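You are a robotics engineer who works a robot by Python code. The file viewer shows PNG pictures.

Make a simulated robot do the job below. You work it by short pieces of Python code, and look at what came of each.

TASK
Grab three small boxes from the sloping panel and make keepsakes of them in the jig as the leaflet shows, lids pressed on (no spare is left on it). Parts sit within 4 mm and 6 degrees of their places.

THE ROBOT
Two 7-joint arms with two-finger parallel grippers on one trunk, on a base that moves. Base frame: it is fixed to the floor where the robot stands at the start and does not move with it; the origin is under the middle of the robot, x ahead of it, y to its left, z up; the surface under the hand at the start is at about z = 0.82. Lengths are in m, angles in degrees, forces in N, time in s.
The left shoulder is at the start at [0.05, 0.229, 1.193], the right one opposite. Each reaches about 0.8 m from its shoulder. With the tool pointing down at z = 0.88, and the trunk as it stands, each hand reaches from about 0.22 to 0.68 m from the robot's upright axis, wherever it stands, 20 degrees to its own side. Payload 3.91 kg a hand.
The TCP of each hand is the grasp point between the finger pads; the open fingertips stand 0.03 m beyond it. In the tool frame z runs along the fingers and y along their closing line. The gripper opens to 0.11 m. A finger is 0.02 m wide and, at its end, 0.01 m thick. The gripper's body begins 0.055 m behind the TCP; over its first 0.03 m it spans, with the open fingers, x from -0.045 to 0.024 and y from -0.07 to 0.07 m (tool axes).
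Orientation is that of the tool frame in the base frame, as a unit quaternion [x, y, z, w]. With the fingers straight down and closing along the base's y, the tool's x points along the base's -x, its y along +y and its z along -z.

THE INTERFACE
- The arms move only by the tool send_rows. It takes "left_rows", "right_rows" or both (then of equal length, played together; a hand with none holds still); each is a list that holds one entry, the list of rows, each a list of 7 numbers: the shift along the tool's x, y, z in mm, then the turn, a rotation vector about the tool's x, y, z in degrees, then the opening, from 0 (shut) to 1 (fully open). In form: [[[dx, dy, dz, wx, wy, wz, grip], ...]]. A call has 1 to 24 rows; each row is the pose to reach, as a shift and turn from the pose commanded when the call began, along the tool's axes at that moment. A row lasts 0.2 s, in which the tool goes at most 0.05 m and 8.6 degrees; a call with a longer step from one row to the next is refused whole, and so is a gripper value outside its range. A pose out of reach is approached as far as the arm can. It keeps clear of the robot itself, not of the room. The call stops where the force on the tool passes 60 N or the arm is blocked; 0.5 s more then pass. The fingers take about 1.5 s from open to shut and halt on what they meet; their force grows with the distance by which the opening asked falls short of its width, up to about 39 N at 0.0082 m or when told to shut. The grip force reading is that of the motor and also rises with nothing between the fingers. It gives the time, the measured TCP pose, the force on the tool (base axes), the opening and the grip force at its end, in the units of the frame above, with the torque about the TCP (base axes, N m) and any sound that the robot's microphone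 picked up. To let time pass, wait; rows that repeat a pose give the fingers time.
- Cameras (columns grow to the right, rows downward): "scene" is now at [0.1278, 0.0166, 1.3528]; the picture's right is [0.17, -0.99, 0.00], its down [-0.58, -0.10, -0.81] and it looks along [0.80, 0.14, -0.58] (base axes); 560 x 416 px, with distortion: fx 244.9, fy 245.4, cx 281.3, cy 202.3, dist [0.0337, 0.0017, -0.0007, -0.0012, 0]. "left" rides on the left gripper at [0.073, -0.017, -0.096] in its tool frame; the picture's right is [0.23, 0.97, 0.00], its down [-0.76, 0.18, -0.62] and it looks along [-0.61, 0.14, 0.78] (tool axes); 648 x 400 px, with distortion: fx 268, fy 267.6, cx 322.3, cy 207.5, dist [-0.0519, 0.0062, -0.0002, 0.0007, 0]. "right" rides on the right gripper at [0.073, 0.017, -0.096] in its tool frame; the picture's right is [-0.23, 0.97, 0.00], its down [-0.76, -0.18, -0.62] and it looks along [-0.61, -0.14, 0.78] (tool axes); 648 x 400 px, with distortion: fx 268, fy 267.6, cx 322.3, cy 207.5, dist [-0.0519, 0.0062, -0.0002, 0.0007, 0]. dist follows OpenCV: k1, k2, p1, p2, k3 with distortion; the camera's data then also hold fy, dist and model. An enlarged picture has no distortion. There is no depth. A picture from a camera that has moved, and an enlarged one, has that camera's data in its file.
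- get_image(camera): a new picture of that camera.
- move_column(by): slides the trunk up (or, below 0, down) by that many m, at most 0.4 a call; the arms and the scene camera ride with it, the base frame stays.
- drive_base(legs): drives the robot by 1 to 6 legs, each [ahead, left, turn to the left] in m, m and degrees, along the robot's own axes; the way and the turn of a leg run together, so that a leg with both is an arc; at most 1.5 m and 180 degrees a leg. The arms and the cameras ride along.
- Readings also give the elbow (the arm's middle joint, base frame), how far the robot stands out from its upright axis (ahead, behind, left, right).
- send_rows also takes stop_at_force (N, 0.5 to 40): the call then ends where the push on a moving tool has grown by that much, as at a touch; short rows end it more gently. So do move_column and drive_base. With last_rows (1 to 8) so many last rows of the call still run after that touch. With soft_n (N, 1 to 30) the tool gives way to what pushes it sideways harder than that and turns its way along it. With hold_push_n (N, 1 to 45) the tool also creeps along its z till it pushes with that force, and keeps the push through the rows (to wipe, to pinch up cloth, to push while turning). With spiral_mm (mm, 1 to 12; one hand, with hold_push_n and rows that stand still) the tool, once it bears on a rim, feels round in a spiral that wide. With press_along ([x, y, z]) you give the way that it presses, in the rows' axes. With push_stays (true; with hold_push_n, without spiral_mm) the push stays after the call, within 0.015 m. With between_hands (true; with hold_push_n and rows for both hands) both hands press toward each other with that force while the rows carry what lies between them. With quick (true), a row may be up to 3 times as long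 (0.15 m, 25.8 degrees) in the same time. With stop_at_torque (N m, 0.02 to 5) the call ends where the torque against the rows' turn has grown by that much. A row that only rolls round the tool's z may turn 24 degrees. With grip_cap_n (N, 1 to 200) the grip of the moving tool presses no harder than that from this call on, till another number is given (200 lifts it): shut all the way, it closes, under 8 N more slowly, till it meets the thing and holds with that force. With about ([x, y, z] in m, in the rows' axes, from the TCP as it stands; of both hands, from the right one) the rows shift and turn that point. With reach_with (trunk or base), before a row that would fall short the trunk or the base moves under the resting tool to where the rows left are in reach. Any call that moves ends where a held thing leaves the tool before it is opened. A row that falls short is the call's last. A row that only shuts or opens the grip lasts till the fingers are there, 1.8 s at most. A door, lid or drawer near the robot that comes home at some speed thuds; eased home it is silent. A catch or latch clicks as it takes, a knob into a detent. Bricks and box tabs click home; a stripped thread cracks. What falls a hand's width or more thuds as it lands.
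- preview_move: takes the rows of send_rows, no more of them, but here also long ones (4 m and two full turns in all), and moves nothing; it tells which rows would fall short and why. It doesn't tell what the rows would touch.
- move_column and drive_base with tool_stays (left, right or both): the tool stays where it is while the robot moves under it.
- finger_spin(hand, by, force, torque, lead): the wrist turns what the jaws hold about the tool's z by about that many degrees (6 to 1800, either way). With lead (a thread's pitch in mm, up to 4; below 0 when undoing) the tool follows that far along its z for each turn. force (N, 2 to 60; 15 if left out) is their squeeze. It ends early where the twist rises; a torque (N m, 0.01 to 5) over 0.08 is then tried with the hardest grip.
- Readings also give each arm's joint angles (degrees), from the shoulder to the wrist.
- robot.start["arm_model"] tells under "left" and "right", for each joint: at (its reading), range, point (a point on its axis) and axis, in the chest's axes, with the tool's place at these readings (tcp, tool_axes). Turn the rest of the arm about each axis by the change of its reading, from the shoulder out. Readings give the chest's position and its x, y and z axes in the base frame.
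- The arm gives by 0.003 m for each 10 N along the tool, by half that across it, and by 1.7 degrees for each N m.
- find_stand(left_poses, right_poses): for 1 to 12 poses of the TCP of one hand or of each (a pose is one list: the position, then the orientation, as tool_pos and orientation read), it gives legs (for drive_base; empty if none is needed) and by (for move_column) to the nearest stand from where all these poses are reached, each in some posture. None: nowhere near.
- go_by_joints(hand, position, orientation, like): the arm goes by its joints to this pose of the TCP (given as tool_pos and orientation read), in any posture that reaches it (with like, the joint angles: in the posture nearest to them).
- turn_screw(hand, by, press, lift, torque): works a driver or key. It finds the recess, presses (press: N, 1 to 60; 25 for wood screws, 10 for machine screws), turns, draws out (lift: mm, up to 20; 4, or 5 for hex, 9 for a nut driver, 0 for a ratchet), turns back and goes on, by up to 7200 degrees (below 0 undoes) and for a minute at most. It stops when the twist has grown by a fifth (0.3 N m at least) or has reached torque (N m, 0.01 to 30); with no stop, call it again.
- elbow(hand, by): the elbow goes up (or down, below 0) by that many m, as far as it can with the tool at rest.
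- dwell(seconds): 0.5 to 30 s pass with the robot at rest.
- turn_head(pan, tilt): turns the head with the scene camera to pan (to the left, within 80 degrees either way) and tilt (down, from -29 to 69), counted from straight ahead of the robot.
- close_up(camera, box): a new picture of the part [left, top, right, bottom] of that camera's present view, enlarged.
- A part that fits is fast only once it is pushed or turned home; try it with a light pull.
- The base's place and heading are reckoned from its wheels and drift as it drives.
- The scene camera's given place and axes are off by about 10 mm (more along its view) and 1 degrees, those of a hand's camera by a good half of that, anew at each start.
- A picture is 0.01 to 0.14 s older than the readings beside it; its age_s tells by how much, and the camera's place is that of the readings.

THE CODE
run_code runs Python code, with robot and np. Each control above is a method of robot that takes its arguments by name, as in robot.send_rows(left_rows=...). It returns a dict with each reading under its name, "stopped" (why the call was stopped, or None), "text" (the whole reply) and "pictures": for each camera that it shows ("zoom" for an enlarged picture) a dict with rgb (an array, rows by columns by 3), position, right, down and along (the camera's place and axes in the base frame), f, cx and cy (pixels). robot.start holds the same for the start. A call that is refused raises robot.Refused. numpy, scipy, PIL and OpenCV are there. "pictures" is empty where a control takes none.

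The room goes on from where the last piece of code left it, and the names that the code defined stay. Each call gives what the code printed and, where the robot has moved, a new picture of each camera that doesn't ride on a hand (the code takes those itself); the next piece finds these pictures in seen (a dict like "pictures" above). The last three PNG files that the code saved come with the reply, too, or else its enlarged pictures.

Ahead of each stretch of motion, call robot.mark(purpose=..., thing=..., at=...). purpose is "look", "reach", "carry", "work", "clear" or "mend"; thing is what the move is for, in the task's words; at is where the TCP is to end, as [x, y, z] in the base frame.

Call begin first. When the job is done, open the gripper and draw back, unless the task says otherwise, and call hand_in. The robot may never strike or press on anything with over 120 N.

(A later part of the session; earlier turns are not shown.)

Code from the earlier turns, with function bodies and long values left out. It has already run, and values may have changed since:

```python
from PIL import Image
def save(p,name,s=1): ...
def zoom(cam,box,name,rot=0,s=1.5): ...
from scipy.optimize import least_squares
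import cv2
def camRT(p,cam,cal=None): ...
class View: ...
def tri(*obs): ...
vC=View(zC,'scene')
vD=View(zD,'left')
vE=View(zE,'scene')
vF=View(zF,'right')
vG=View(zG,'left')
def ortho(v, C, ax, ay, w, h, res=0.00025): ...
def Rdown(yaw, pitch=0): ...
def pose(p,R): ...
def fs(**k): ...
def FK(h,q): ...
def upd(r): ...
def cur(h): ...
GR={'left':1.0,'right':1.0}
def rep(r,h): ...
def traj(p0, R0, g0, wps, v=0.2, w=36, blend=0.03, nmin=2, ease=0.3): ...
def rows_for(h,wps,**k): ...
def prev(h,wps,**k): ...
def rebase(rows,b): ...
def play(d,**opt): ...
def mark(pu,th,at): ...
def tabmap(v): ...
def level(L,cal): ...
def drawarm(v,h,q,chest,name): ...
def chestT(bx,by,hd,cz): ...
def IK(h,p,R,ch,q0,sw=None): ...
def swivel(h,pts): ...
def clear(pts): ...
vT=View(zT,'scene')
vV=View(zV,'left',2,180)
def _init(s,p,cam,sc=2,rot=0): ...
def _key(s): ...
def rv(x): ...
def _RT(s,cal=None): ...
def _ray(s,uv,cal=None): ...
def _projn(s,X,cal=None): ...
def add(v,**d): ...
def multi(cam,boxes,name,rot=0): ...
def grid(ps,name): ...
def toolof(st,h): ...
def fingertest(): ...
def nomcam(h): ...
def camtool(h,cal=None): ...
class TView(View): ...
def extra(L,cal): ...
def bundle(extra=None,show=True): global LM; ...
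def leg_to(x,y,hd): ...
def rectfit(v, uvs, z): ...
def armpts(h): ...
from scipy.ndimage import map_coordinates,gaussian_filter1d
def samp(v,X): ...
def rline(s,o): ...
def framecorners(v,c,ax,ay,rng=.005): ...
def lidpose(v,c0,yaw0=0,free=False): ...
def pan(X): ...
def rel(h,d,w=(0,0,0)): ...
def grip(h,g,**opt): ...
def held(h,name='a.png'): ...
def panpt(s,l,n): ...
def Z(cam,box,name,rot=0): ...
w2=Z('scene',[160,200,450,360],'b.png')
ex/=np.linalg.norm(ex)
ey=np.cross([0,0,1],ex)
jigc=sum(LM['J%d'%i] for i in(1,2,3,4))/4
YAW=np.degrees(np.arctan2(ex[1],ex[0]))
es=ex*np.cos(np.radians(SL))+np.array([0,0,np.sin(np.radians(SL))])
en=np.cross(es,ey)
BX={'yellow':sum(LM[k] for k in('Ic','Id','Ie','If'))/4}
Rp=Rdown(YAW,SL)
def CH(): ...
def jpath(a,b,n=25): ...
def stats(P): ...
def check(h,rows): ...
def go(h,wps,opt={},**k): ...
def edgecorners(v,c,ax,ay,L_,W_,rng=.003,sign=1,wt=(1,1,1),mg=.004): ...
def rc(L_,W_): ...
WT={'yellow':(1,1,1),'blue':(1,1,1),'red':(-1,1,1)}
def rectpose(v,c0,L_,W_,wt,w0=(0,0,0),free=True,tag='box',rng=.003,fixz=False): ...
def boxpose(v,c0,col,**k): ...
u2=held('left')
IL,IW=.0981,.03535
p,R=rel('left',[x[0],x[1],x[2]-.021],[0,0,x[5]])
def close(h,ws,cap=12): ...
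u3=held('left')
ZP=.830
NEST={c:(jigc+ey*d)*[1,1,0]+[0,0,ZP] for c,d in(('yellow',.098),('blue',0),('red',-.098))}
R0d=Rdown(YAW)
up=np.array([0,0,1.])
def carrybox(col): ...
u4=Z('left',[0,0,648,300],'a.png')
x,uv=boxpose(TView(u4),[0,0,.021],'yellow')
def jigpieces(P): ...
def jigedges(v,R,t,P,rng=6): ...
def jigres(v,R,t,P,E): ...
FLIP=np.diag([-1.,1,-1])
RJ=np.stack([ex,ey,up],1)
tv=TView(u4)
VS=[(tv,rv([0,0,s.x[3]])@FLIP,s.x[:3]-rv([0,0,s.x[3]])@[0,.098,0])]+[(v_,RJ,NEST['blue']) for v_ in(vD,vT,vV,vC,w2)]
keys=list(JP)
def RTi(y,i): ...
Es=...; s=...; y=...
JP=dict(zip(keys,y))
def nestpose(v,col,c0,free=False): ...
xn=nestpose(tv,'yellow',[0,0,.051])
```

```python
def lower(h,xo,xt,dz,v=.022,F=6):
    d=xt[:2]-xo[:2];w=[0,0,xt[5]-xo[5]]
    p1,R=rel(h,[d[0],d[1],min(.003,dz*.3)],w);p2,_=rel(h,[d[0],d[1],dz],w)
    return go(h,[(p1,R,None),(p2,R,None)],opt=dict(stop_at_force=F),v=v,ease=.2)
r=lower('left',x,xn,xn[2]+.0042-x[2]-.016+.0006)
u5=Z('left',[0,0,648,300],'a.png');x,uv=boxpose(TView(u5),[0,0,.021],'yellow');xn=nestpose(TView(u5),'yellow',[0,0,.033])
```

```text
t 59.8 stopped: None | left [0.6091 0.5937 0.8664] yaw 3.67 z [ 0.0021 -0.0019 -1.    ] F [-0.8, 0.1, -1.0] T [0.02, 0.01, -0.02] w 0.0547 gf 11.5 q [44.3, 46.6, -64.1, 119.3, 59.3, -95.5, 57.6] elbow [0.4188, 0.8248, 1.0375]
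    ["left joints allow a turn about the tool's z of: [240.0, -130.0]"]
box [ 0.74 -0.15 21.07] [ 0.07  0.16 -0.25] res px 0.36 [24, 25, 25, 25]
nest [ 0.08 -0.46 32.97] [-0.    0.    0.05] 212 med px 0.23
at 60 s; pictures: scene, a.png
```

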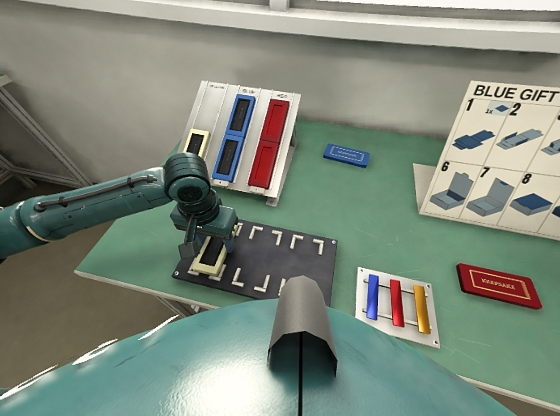

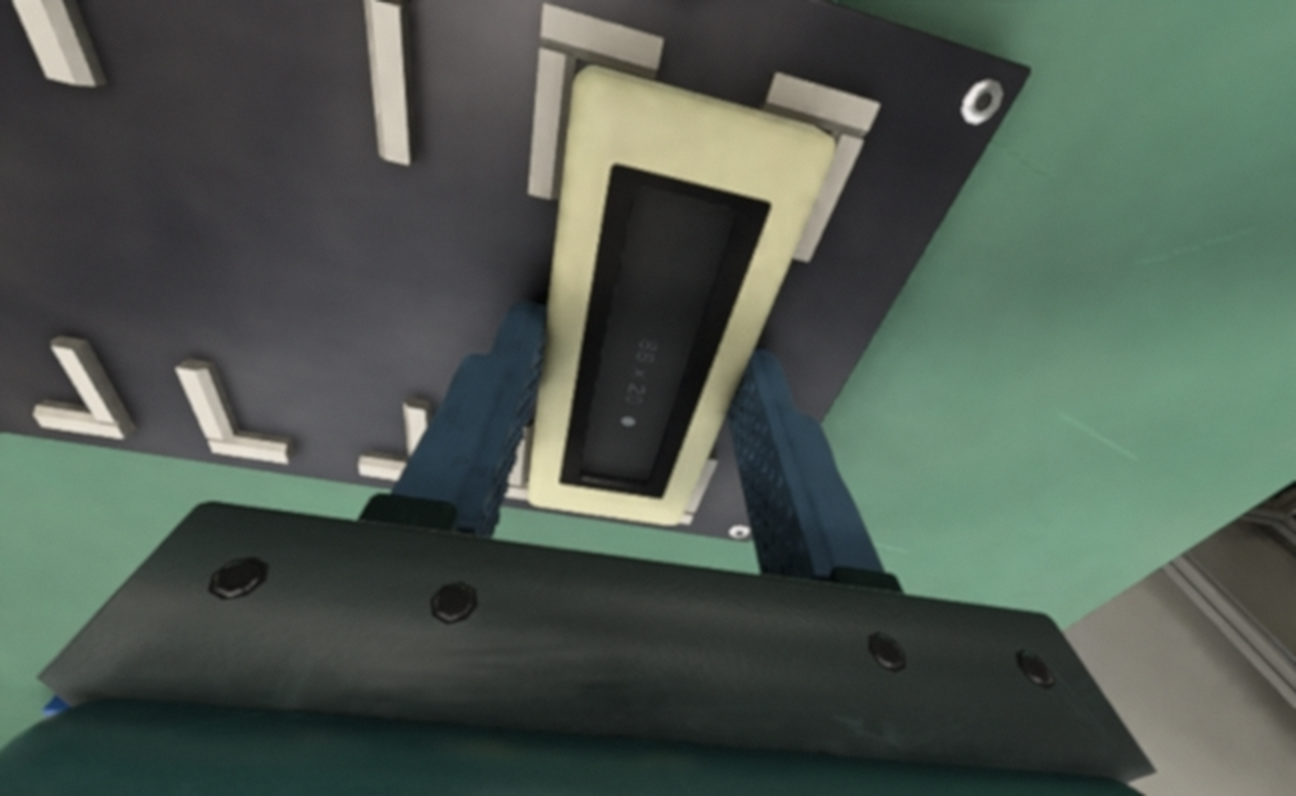

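```python
def release(h,g,dz=0.): return play({h:[[0,0,dz,0,0,0,(GR[h]+g/110)/2],[0,0,dz,0,0,0,g/110]]})
BOXOFF={}
def boxinnest(h,col,name='a.png',zb=.021):
    v=Z(h,[0,0,648,300],name);x,uv=boxpose(TView(v),[0,0,zb],col);xn=nestpose(TView(v),col,[0,0,zb+.012])
    BOXOFF[col]=x-xn;print('box - nest',((x-xn)[:3]*1000).round(2),np.degrees((x-xn)[3:]).round(2))
def tobox(col):
    p0,R0=cur('left');mark('reach',col+' box',BX[col]+en*.021)
    return go('left',[(p0+up*.05,R0,None),(BX[col]+en*.095-es*.03,Rp,None),(BX[col]+en*.05,Rp,None)],v=[.12,.2,.12])
mark('clear','yellow box',cur('left')[0]+up*.05)
r=release('left',68,.5);boxinnest('left','yellow')
for k in BX: BX[k]=BX[k]+es*.001-ey*.001
r=tobox('blue')
u=held('left','b.png');x,uv=boxpose(TView(u),[0,0,.05],'blue',free=False)
```

```text
t 60.8 stopped: None | left [0.6068 0.5935 0.8649] yaw 3.67 z [ 0.0021 -0.0019 -1.    ] F [-0.4, -0.6, -0.4] T [0.02, 0.01, 0.02] w 0.0677 gf 0.0 q [44.2, 46.7, -64.2, 119.2, 59.1, -95.4, 57.5] elbow [0.4181, 0.8286, 1.0359]
    ["left joints allow a turn about the tool's z of: [240.0, -130.0]"]
box [ 0.7  -0.28 20.89] [-0.17  0.17 -0.23] res px 0.43 [23, 25, 25, 25]
nest [ 0.04 -0.61 31.93] [-0.    0.    0.07] 206 med px 0.28
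box - nest [  0.67   0.34 -11.04] [-0.17  0.17 -0.3 ]
t 64.2 stopped: None | left [0.9237 0.6613 0.9973] yaw 2.92 z [ 0.4064  0.0202 -0.9135] F [0.4, 0.4, -0.3] T [-0.01, 0.0, 0.01] w 0.0677 gf 0.1 q [73.6, 20.5, -57.5, 55.4, 53.6, -79.3, 20.3] elbow [0.5611, 0.7298, 1.119]
    ["left joints allow a turn about the tool's z of: [200.0, -190.0]"]
box [ 2.52  2.47 51.24] [-0.    0.   -0.49] res px 0.41 [25, 25, 25, 25]
at 64 s; pictures: scene, a.png, b.png
```

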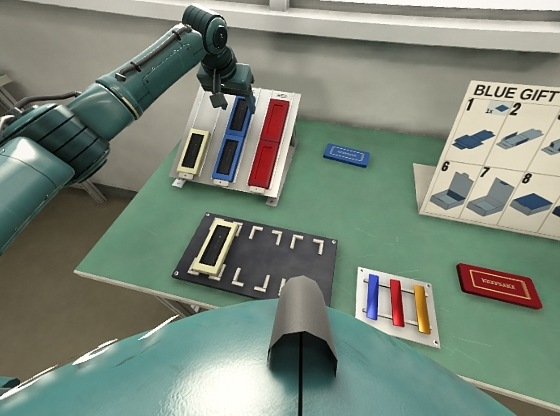

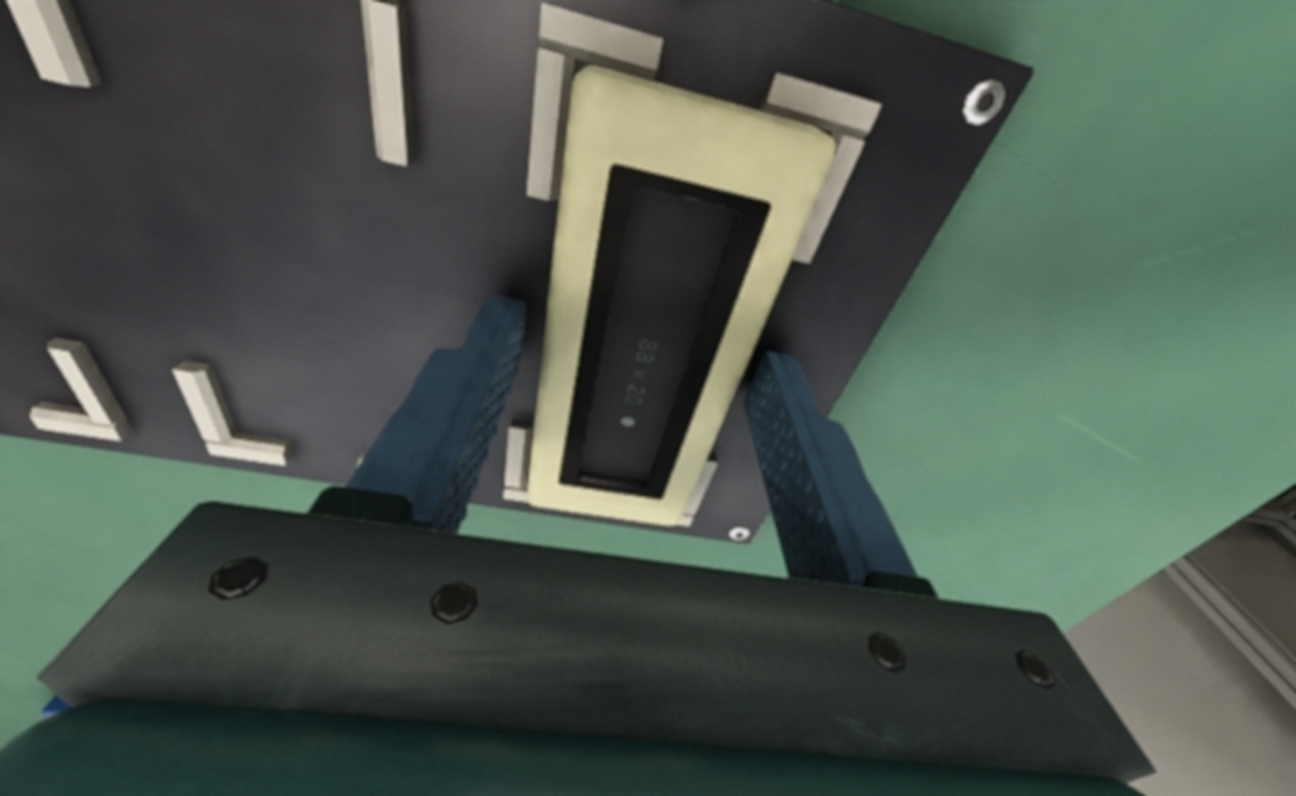

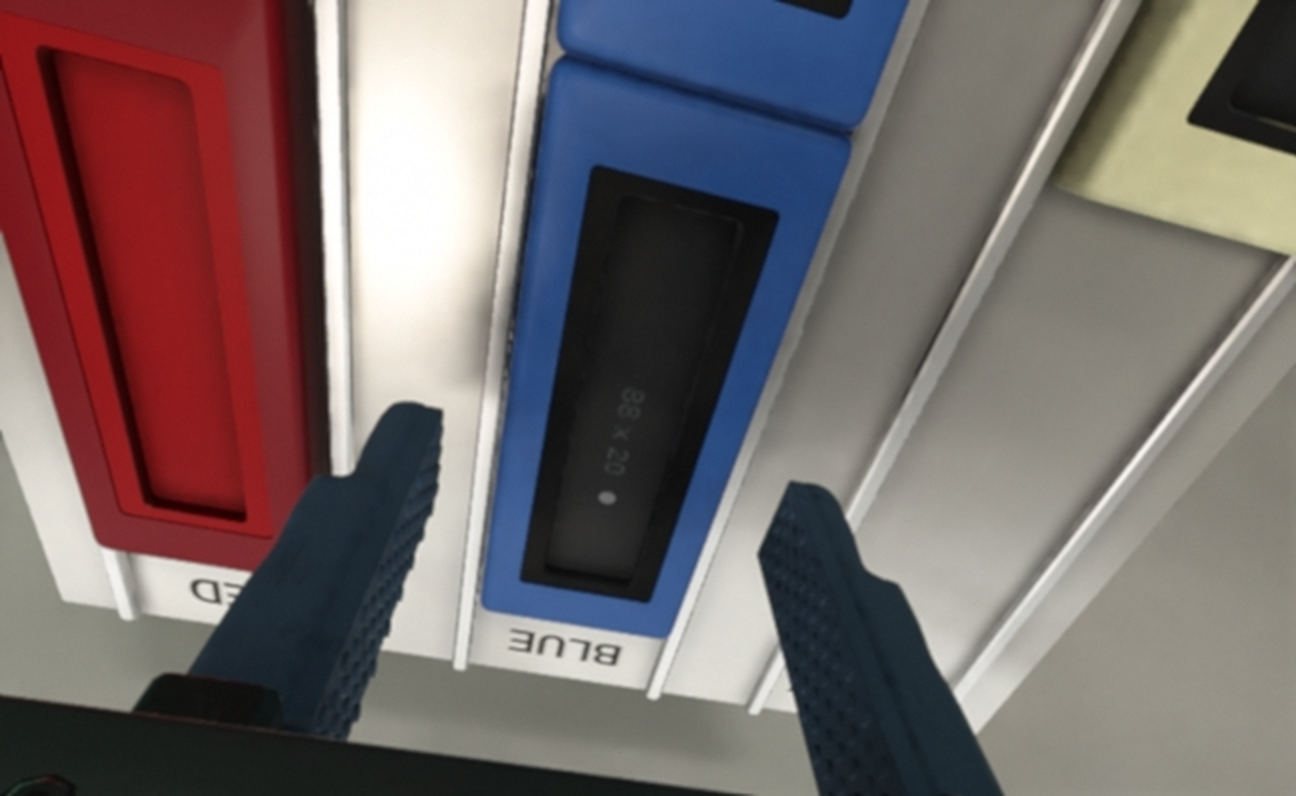

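```python
def pickbox(col,x):
    p1,R=rel('left',[x[0],x[1],.014],[0,0,x[5]]);p,R=rel('left',[x[0],x[1],x[2]-.021],[0,0,x[5]])
    r=go('left',[(p1,R,None),(p,R,63/110)],v=.08)
    assert np.linalg.norm(r['left_force'])<3
    r=close('left',(59,55,51))
    assert .052<r['left_grip_width']<.057 and r['left_grasp_force']>6
    u=held('left','b.png');x,uv=boxpose(TView(u),[0,0,.021],col)
    assert np.abs(x[:2]).max()<.004
pickbox('blue',x)
r=carrybox('blue')
u=Z('left',[0,0,648,300],'a.png');x,uv=boxpose(TView(u),[0,0,.021],'blue');xn=nestpose(TView(u),'blue',[0,0,.047])
```

```text
t 65.6 stopped: None | left [0.9325 0.6628 0.969 ] yaw 3.37 z [ 0.4063  0.0218 -0.9135] F [-0.1, -0.2, 0.7] T [0.01, 0.0, -0.03] w 0.0645 gf 0.0 q [72.1, 18.4, -57.8, 50.2, 52.4, -75.2, 18.6] elbow [0.5637, 0.7184, 1.1113]
    ["left joints allow a turn about the tool's z of: [190.0, -190.0]"]
t 66.8 stopped: None | left [0.9325 0.6629 0.9689] yaw 3.37 z [ 0.4063  0.0218 -0.9135] F [-0.4, 0.2, -0.1] T [-0.02, 0.02, 0.01] w 0.0548 gf 10.9 q [72.0, 18.4, -57.8, 50.2, 52.4, -75.2, 18.6] elbow [0.5624, 0.7206, 1.1085]
    ["left joints allow a turn about the tool's z of: [190.0, -190.0]"]
box [-1.13 -0.2  20.78] [-0.1   0.27 -0.07] res px 0.16 [25, 25, 25, 25]
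t 70.5 stopped: None | left [0.6143 0.494  0.88  ] yaw 3.90 z [ 0.004   0.0001 -1.    ] F [-0.4, 0.0, -0.8] T [0.02, -0.01, 0.01] w 0.0548 gf 11.1 q [57.2, 31.2, -78.4, 116.3, 62.1, -96.3, 74.5] elbow [0.4994, 0.7684, 1.0469]
    ["left joints allow a turn about the tool's z of: [250.0, -110.0]"]
box [-1.23 -0.22 21.05] [-0.16  0.22 -0.04] res px 0.14 [23, 25, 25, 25]
nest [ 1.19  1.55 46.95] [-0.   0.   0.2] 227 med px 0.24
at 71 s; pictures: scene, b.png, a.png
```

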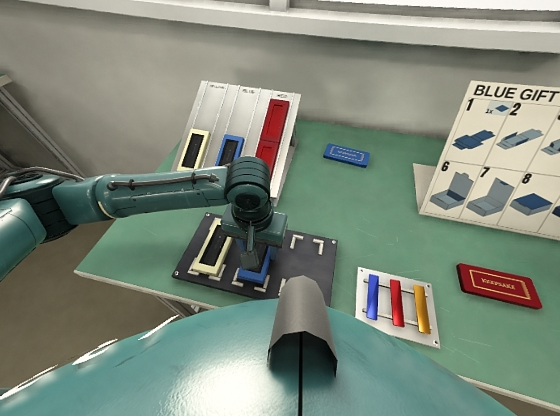

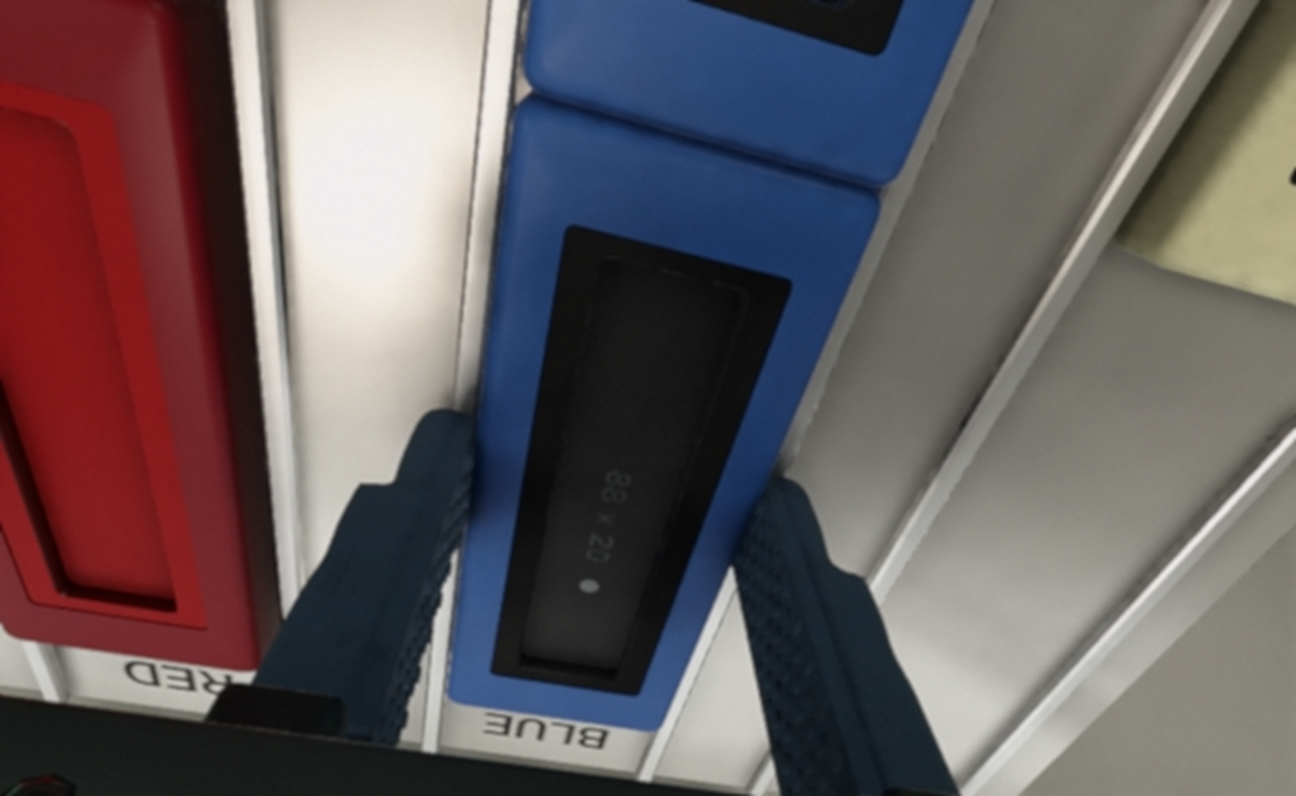

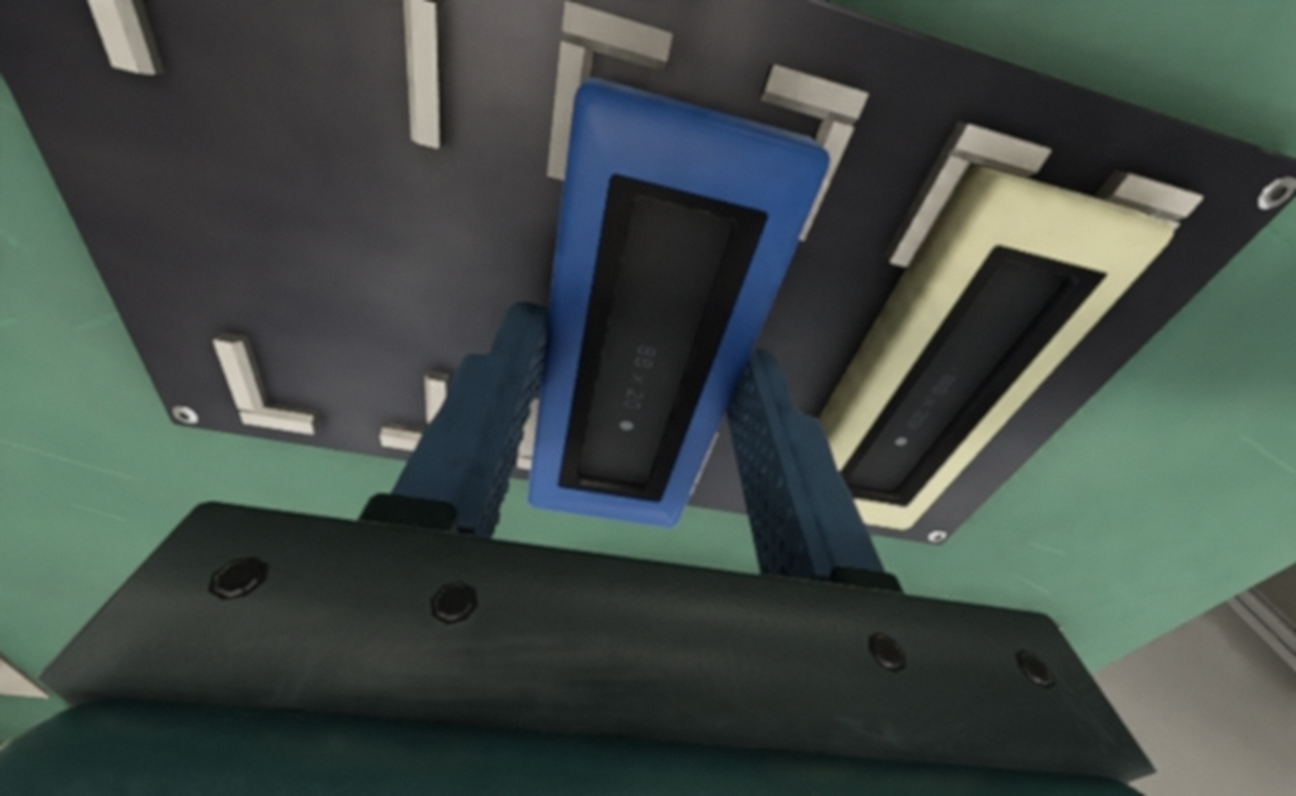

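```python
def placebox(col,x,xn):
    r=lower('left',x,xn,xn[2]-.011-x[2]+.0003)
    boxinnest('left',col)
    assert BOXOFF[col][2]>-.0128 and np.abs(BOXOFF[col][3:5]).max()<.015,'not seated'
    mark('clear',col+' box',cur('left')[0]+up*.05)
    r=release('left',68,.3);boxinnest('left',col)
placebox('blue',x,xn)
for k in BX: BX[k]=BX[k]-es*.001+ey*.001
r=tobox('red')
u=held('left','b.png');x,uv=boxpose(TView(u),[0,0,.05],'red',free=False)
```

```text
t 72.0 stopped: None | left [0.6121 0.4961 0.8671] yaw 3.21 z [ 0.0061 -0.0018 -1.    ] F [-0.3, 0.6, 1.2] T [-0.04, 0.07, 0.01] w 0.0548 gf 11.3 q [55.8, 31.8, -79.5, 115.8, 60.2, -94.6, 73.4] elbow [0.4939, 0.7718, 1.044]
    ["left joints allow a turn about the tool's z of: [250.0, -110.0]"]
box [-1.23 -0.22 20.99] [ 0.05  0.5  -0.1 ] res px 0.13 [25, 25, 25, 25]
nest [-1.41 -0.85 32.43] [-0.    0.   -0.24] 261 med px 0.34
box - nest [  0.18   0.63 -11.44] [0.05 0.5  0.14]
t 72.7 stopped: None | left [0.612  0.4953 0.865 ] yaw 3.32 z [ 0.0019  0.0021 -1.    ] F [-0.2, -0.3, 0.0] T [-0.01, -0.01, 0.02] w 0.0675 gf 0.0 q [55.6, 31.8, -79.6, 115.7, 60.1, -94.5, 73.3] elbow [0.4912, 0.7722, 1.0408]
    ["left joints allow a turn about the tool's z of: [250.0, -110.0]"]
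box [-1.25 -0.33 19.61] [-0.    0.49 -0.06] res px 0.17 [25, 25, 25, 25]
nest [-1.45 -0.96 31.04] [-0.    0.   -0.22] 256 med px 0.36
box - nest [  0.2    0.64 -11.43] [-0.    0.49  0.16]
t 76.0 stopped: None | left [0.9284 0.5691 0.996 ] yaw 3.39 z [ 0.4062  0.0238 -0.9135] F [0.1, 0.3, 0.9] T [0.0, 0.01, -0.03] w 0.0675 gf 0.1 q [78.2, 13.2, -70.0, 55.4, 57.9, -76.9, 32.8] elbow [0.5784, 0.6902, 1.1369]
    ["left joints allow a turn about the tool's z of: [210.0, -170.0]"]
box [ 0.01 -2.92 48.31] [-0.    0.   -0.19] res px 0.76 [25, 25, 25, 25]
at 76 s; pictures: scene, a.png, b.png
```

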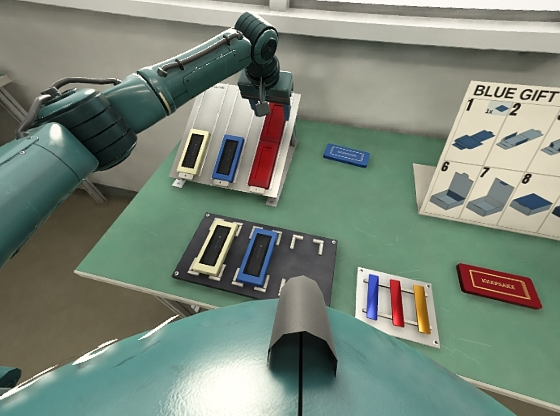

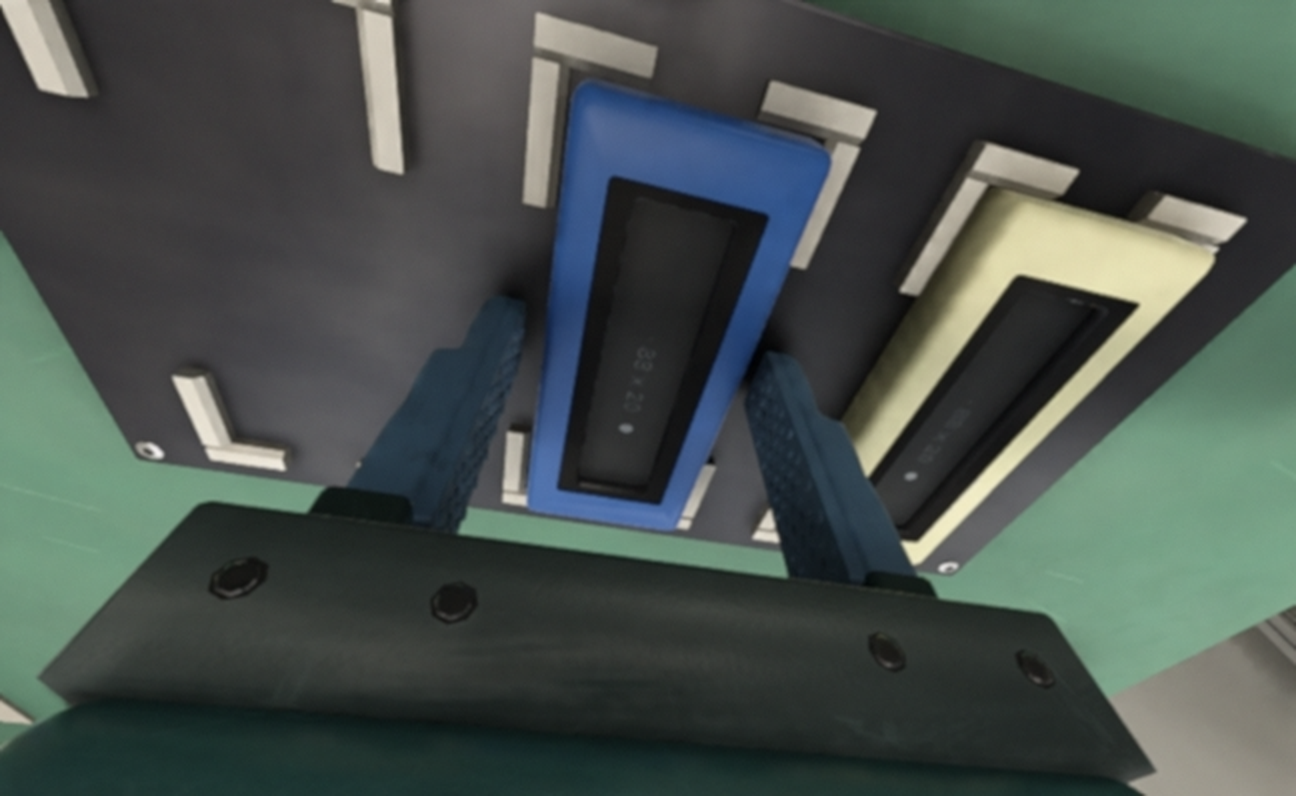

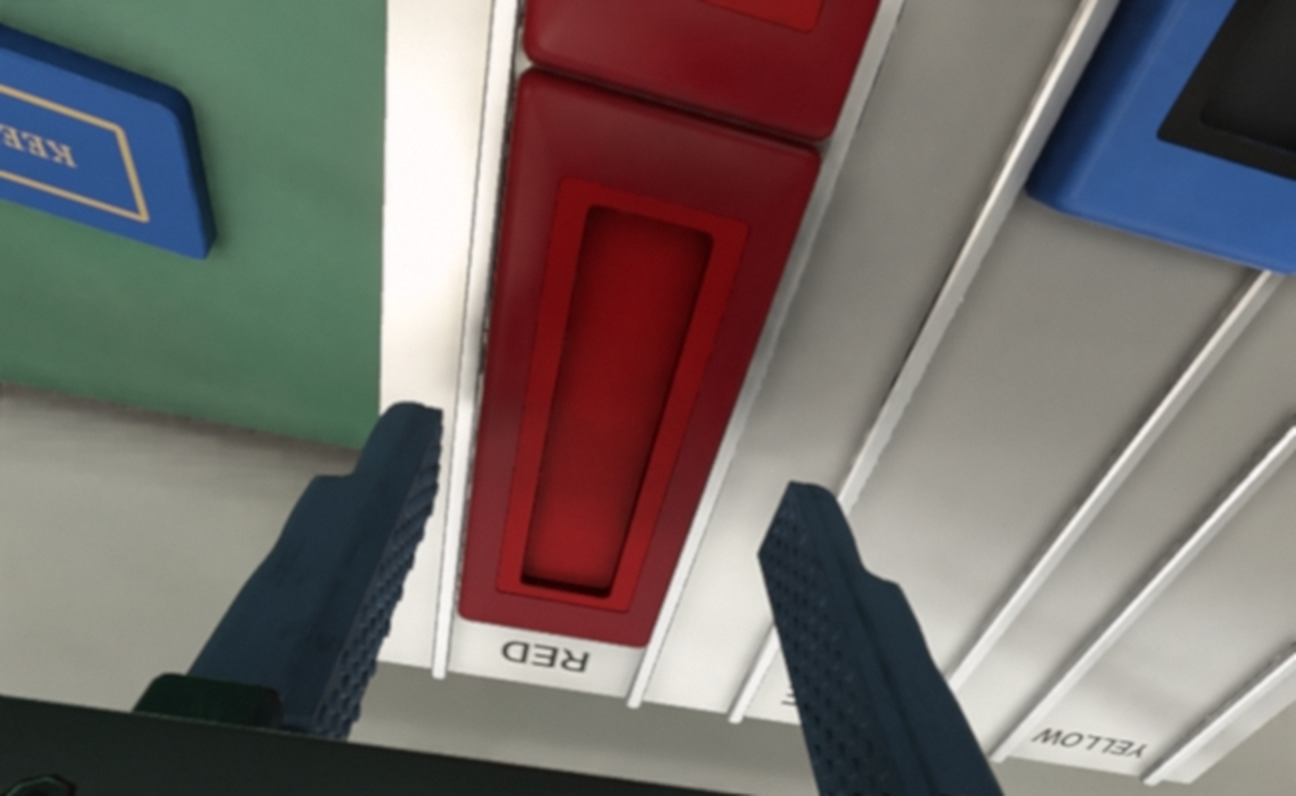

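```python
def boxpose(v,c0,col,**k):
    e=.0005 if col=='red' else 0
    return rectpose(v,c0,IL+e,IW+e,WT[col],**k)
x,uv=boxpose(TView(u),[0,-.003,.049],'red',free=False)
pickbox('red',x)
r=carrybox('red')
u=Z('left',[0,0,648,300],'a.png');x,uv=boxpose(TView(u),[0,0,.021],'red');xn=nestpose(TView(u),'red',[0,0,.047])
```

```text
box [-0.43 -2.82 49.24] [-0.   -0.   -0.19] res px 0.34 [25, 25, 25, 25]
t 77.3 stopped: None | left [0.9383 0.5653 0.9685] yaw 3.73 z [ 0.4061  0.025  -0.9135] F [0.4, 0.5, -0.3] T [-0.03, 0.03, -0.02] w 0.0647 gf 0.0 q [76.7, 9.9, -70.4, 48.9, 56.7, -73.1, 31.1] elbow [0.584, 0.6766, 1.1295]
    ["left joints allow a turn about the tool's z of: [200.0, -150.0]"]
t 78.2 stopped: None | left [0.9391 0.5649 0.968 ] yaw 3.73 z [ 0.4061  0.025  -0.9135] F [-0.3, 0.1, 0.4] T [0.0, -0.01, 0.02] w 0.0547 gf 10.6 q [76.6, 10.1, -70.4, 49.1, 56.7, -73.1, 31.1] elbow [0.5842, 0.6723, 1.1294]
    ["left joints allow a turn about the tool's z of: [200.0, -150.0]"]
box [-1.24 -0.04 20.99] [ 0.2  -0.1   0.33] res px 0.41 [25, 25, 25, 25]
t 81.9 stopped: None | left [0.6191 0.3983 0.8839] yaw 3.55 z [ 0.  0. -1.] F [0.4, -0.8, -0.9] T [0.01, 0.0, 0.0] w 0.0545 gf 10.5 q [60.9, 14.1, -83.4, 107.0, 62.8, -97.0, 83.3] elbow [0.5497, 0.689, 1.0468]
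    ["left joints allow a turn about the tool's z of: [260.0, -100.0]"]
box [-1.09 -0.16 20.75] [-0.08  0.04  0.34] res px 0.21 [23, 25, 25, 25]
nest [-0.75 -1.25 49.99] [-0.   -0.    0.05] 192 med px 0.35
at 82 s; pictures: scene, b.png, a.png
```

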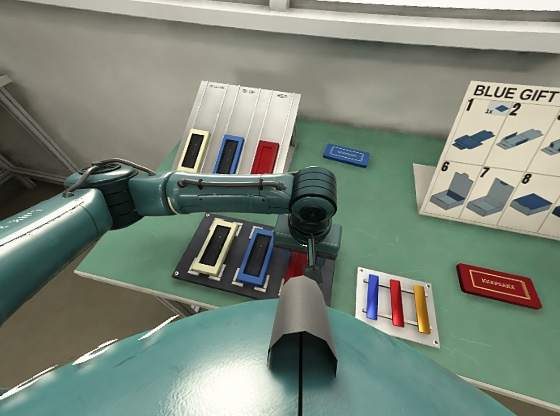

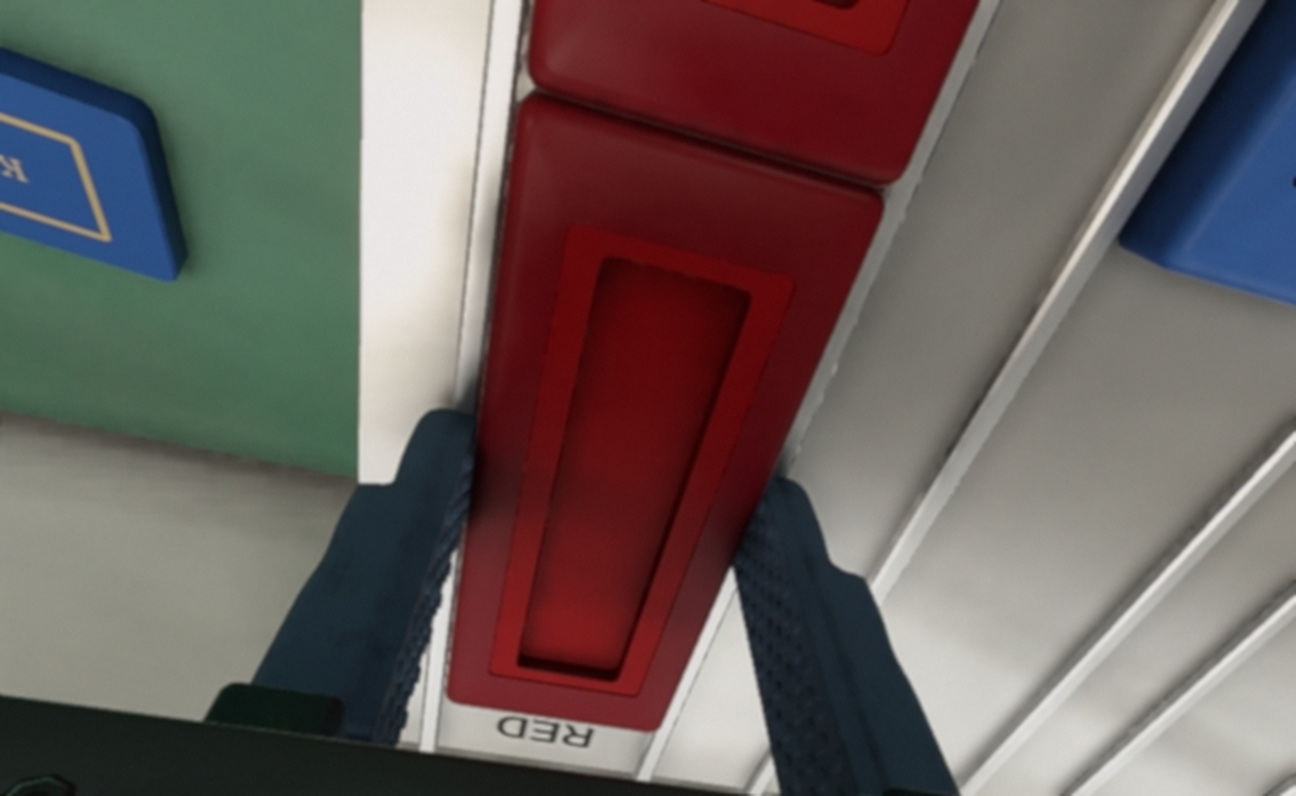

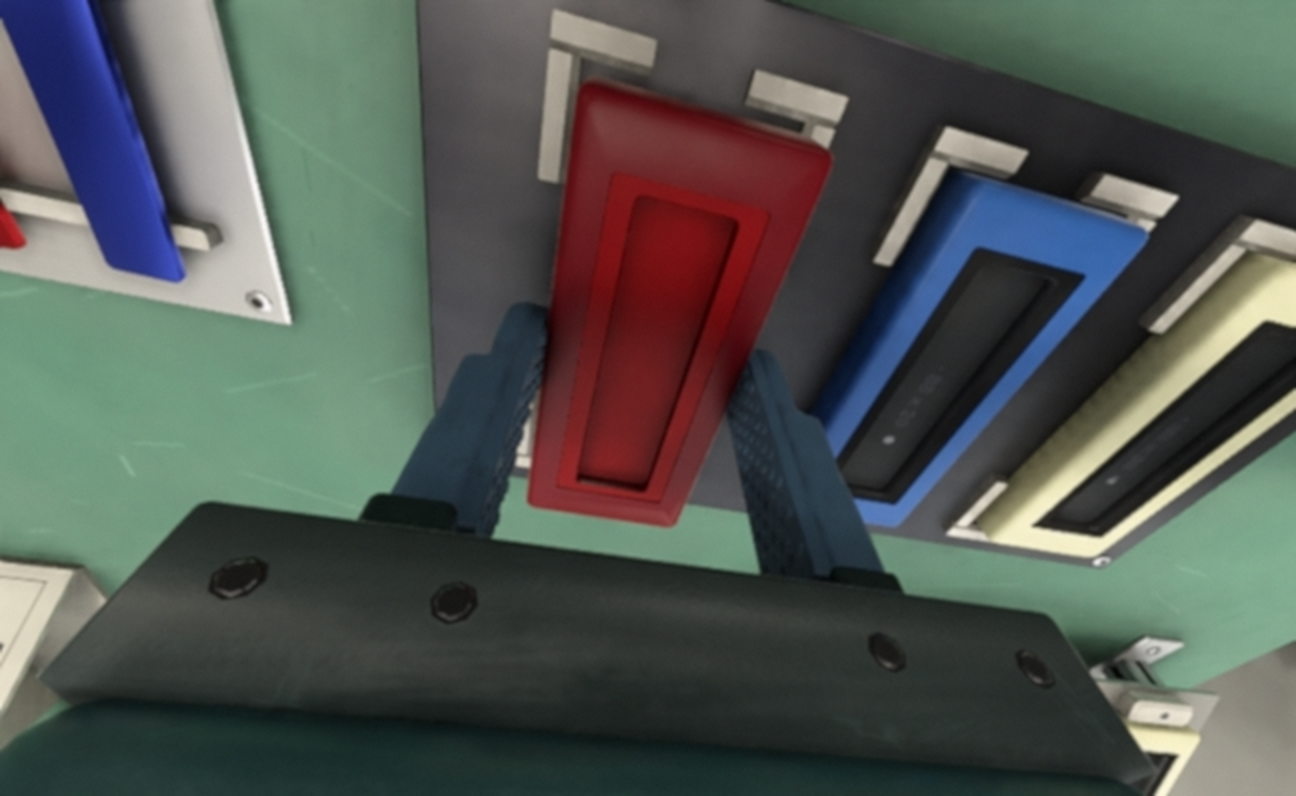

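```python
uR=u
placebox('red',x,xn)
# bars
for nm,o in [('red nl',[(vE,(503,548)),(vF,(797,237)),(vG,(693,228)),(w2,(899,587))]),('red fr',[(vE,(681,232)),(vF,(612,648)),(vG,(639,633)),(w2,(929,419))]),('blue fl',[(vE,(402,214)),(vG,(924,673)),(w2,(811,392)),(uR,(185,283))])]: print(nm,tri(*o))
BAR={}
for col,uvs in dict(blue=[(266,532),(364,539),(492,219),(402,214)],red=[(503,548),(603,554),(681,232),(590,229)],amber=[(723,563),(824,570),(889,248),(796,242)]).items():
    BAR[col]=rectfit(vE,uvs,.833);print(col,BAR[col])
print('bar thickness',vE.onplane((774,577),BAR['amber'][0]-ex*.044,ex),vE.onplane((774,566),BAR['amber'][0]-ex*.044,ex),'rail',tri((vE,(868,522)),(vF,(413,386)),(vG,(332,226))),'plate',tri((vE,(909,677)),(vF,(349,274)),(vG,(252,56))))
print('pocket depth',(LM['Dy2']-BX['yellow'])@en)
uu=held('left','b.png');x,uv=boxpose(TView(uu),[0,0,.021],'red')
Image.fromarray(ortho(TView(uu),x[:3],-rv(x[3:])[:,0],rv(x[3:])[:,1],.1,.16,.0002)).save('b.png')
w4=Z('scene',[350,260,445,352],'c.png')
```

```text
t 83.7 stopped: None | left [0.6189 0.3964 0.8662] yaw 3.55 z [-0.002  -0.0001 -1.    ] F [-0.6, 0.7, 2.0] T [0.01, 0.03, 0.02] w 0.0545 gf 11.1 q [59.4, 13.9, -84.8, 105.3, 60.8, -95.0, 82.3] elbow [0.5472, 0.6866, 1.0405]
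    ["left joints allow a turn about the tool's z of: [260.0, -100.0]"]
box [-1.09 -0.18 20.71] [-0.4  -0.21  0.29] res px 0.13 [21, 25, 25, 25]
nest [-0.56  0.01 31.81] [-0. -0.  0.] 189 med px 0.15
box - nest [ -0.53  -0.19 -11.09] [-0.4  -0.21  0.29]
t 84.6 stopped: None | left [0.6177 0.3969 0.8648] yaw 3.55 z [-0.004  -0.0001 -1.    ] F [0.3, 0.8, -0.7] T [0.02, -0.02, -0.01] w 0.0675 gf 0.1 q [59.3, 14.0, -84.9, 105.3, 60.7, -95.0, 82.2] elbow [0.5407, 0.6897, 1.0419]
    ["left joints allow a turn about the tool's z of: [260.0, -100.0]"]
box [-1.39 -0.81 19.48] [-0.14 -0.32  0.32] res px 0.34 [24, 25, 25, 25]
nest [-0.67 -0.68 30.47] [-0.   -0.    0.01] 194 med px 0.21
box - nest [ -0.72  -0.13 -10.99] [-0.14 -0.32  0.31]
red nl (array([0.561 , 0.2106, 0.8321]), [np.float64(0.7), np.float64(0.7), np.float64(0.4), np.float64(0.8)])
red fr (array([0.6499, 0.1989, 0.8328]), [np.float64(0.4), np.float64(0.4), np.float64(0.5), np.float64(0.4)])
blue fl (array([0.6461, 0.2605, 0.8327]), [np.float64(0.5), np.float64(0.2), np.float64(0.6), np.float64(0.6)])
blue (array([0.6028, 0.2491, 0.833 ]), np.float64(2.1287121300738203), np.float64(0.08896392697133244), np.float64(0.019886200491419044))
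red (array([0.6054, 0.2043, 0.833 ]), np.float64(5.848195270251781), np.float64(0.08807256563844648), np.float64(0.0199155936476174))
amber (array([0.608 , 0.1597, 0.833 ]), np.float64(4.729620627962442), np.float64(0.08759958599262638), np.float64(0.02016066018154175))
bar thickness [0.5642 0.1562 0.8301] [0.5642 0.1559 0.8334] rail (array([0.5769, 0.1409, 0.8303]), [np.float64(2.6), np.float64(2.1), np.float64(1.2)]) plate (array([0.5511, 0.1268, 0.8213]), [np.float64(0.3), np.float64(0.3), np.float64(0.2)])
pocket depth -0.004118013133754285
box [-1.44 -0.75 19.49] [-0.13 -0.2   0.29] res px 0.27 [25, 25, 25, 25]
at 85 s; pictures: scene, a.png, b.png, c.png
```

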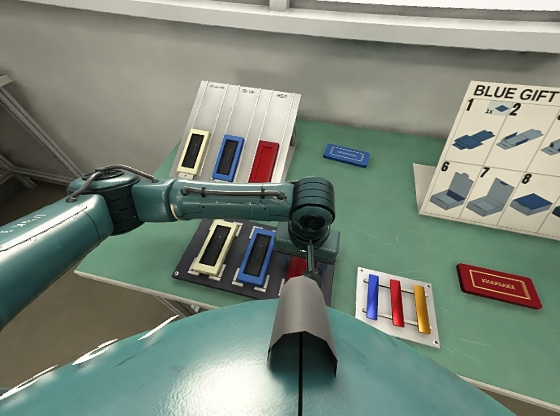

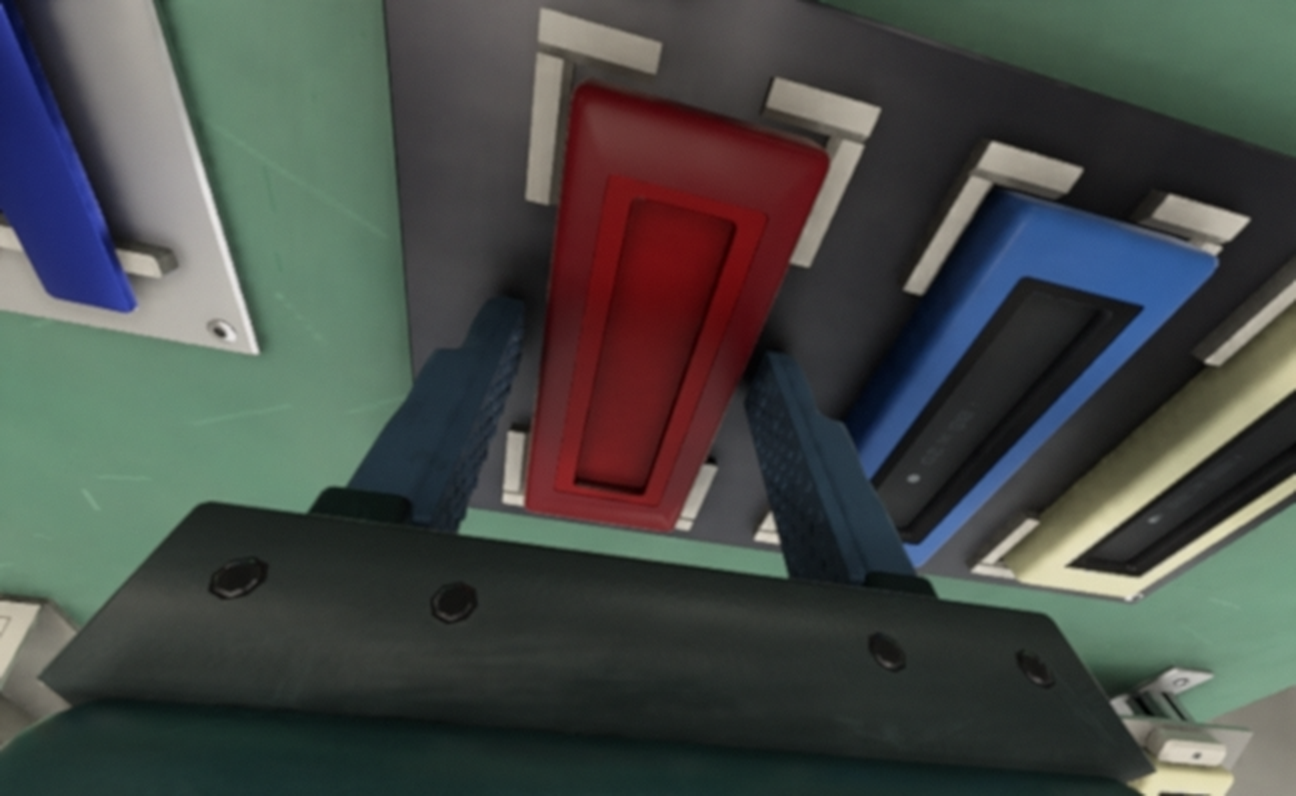

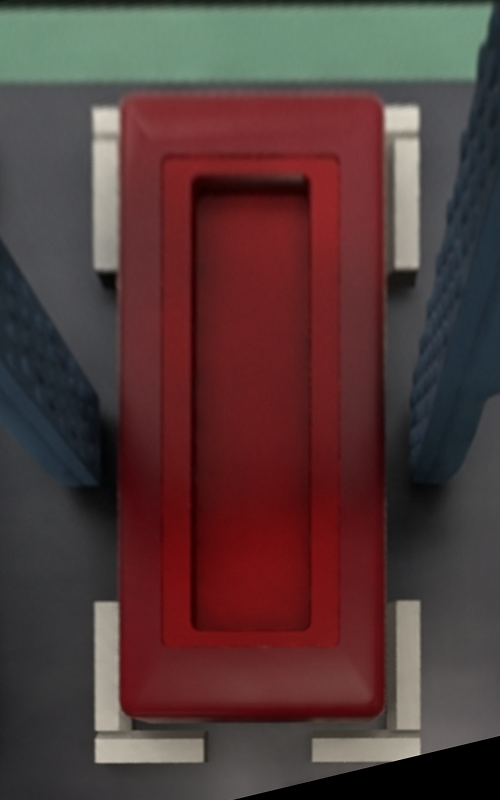

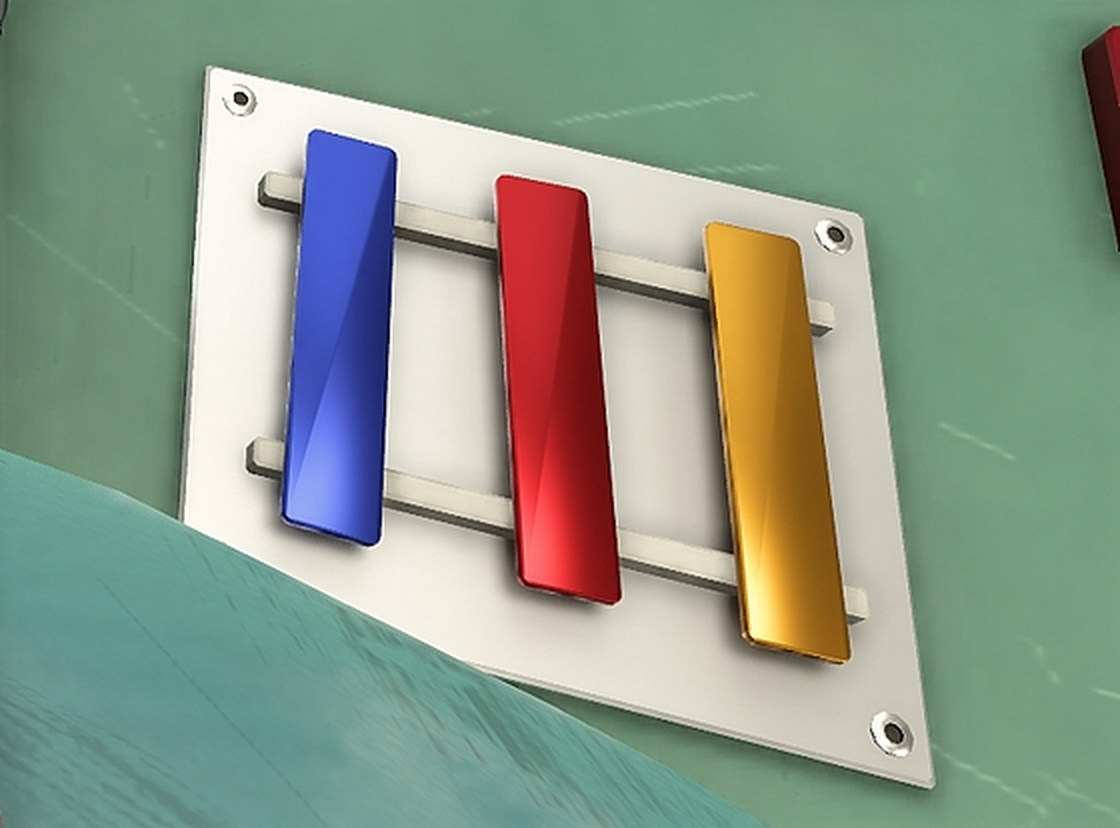

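```python
BW={'red':(-1,1.5,1.5),'blue':(1.5,1.5,-1),'amber':(-.5,0,1.5)}
def barpose(v,c0,col,**k): return rectpose(v,c0,.088,.020,BW[col],tag='bar',**k)
def tobar(col,zlift=.03):
    p0,R0=cur('left');c,yw=BAR[col][:2];Rb=Rdown(yw);mark('reach',col+' bar',c+up*.0255)
    return go('left',[(p0+up*zlift,R0,None),(c+up*.08+ey*.01,Rb,34/110),(c+up*.048,Rb,34/110)],v=[.1,.2,.1])
r=tobar('red',.04)
u=held('left');x,uv=barpose(TView(u),[0,0,.048],'red',free=False,rng=.005)
```

```text
t 87.4 stopped: None | left [0.6054 0.2046 0.8799] yaw 6.07 z [-0.0001  0.002  -1.    ] F [0.1, 0.1, 1.3] T [-0.01, 0.02, -0.01] w 0.0347 gf 0.1 q [59.8, -21.4, -87.2, 74.6, 59.1, -95.4, 89.8] elbow [0.5563, 0.503, 1.0518]
    ["left joints allow a turn about the tool's z of: [260.0, -30.0]"]
bar [ 0.25 -0.47 48.86] [ 0.  -0.   0.6] res px 1.07 [25, 25, 25, 25]
at 87 s; pictures: scene, a.png
```

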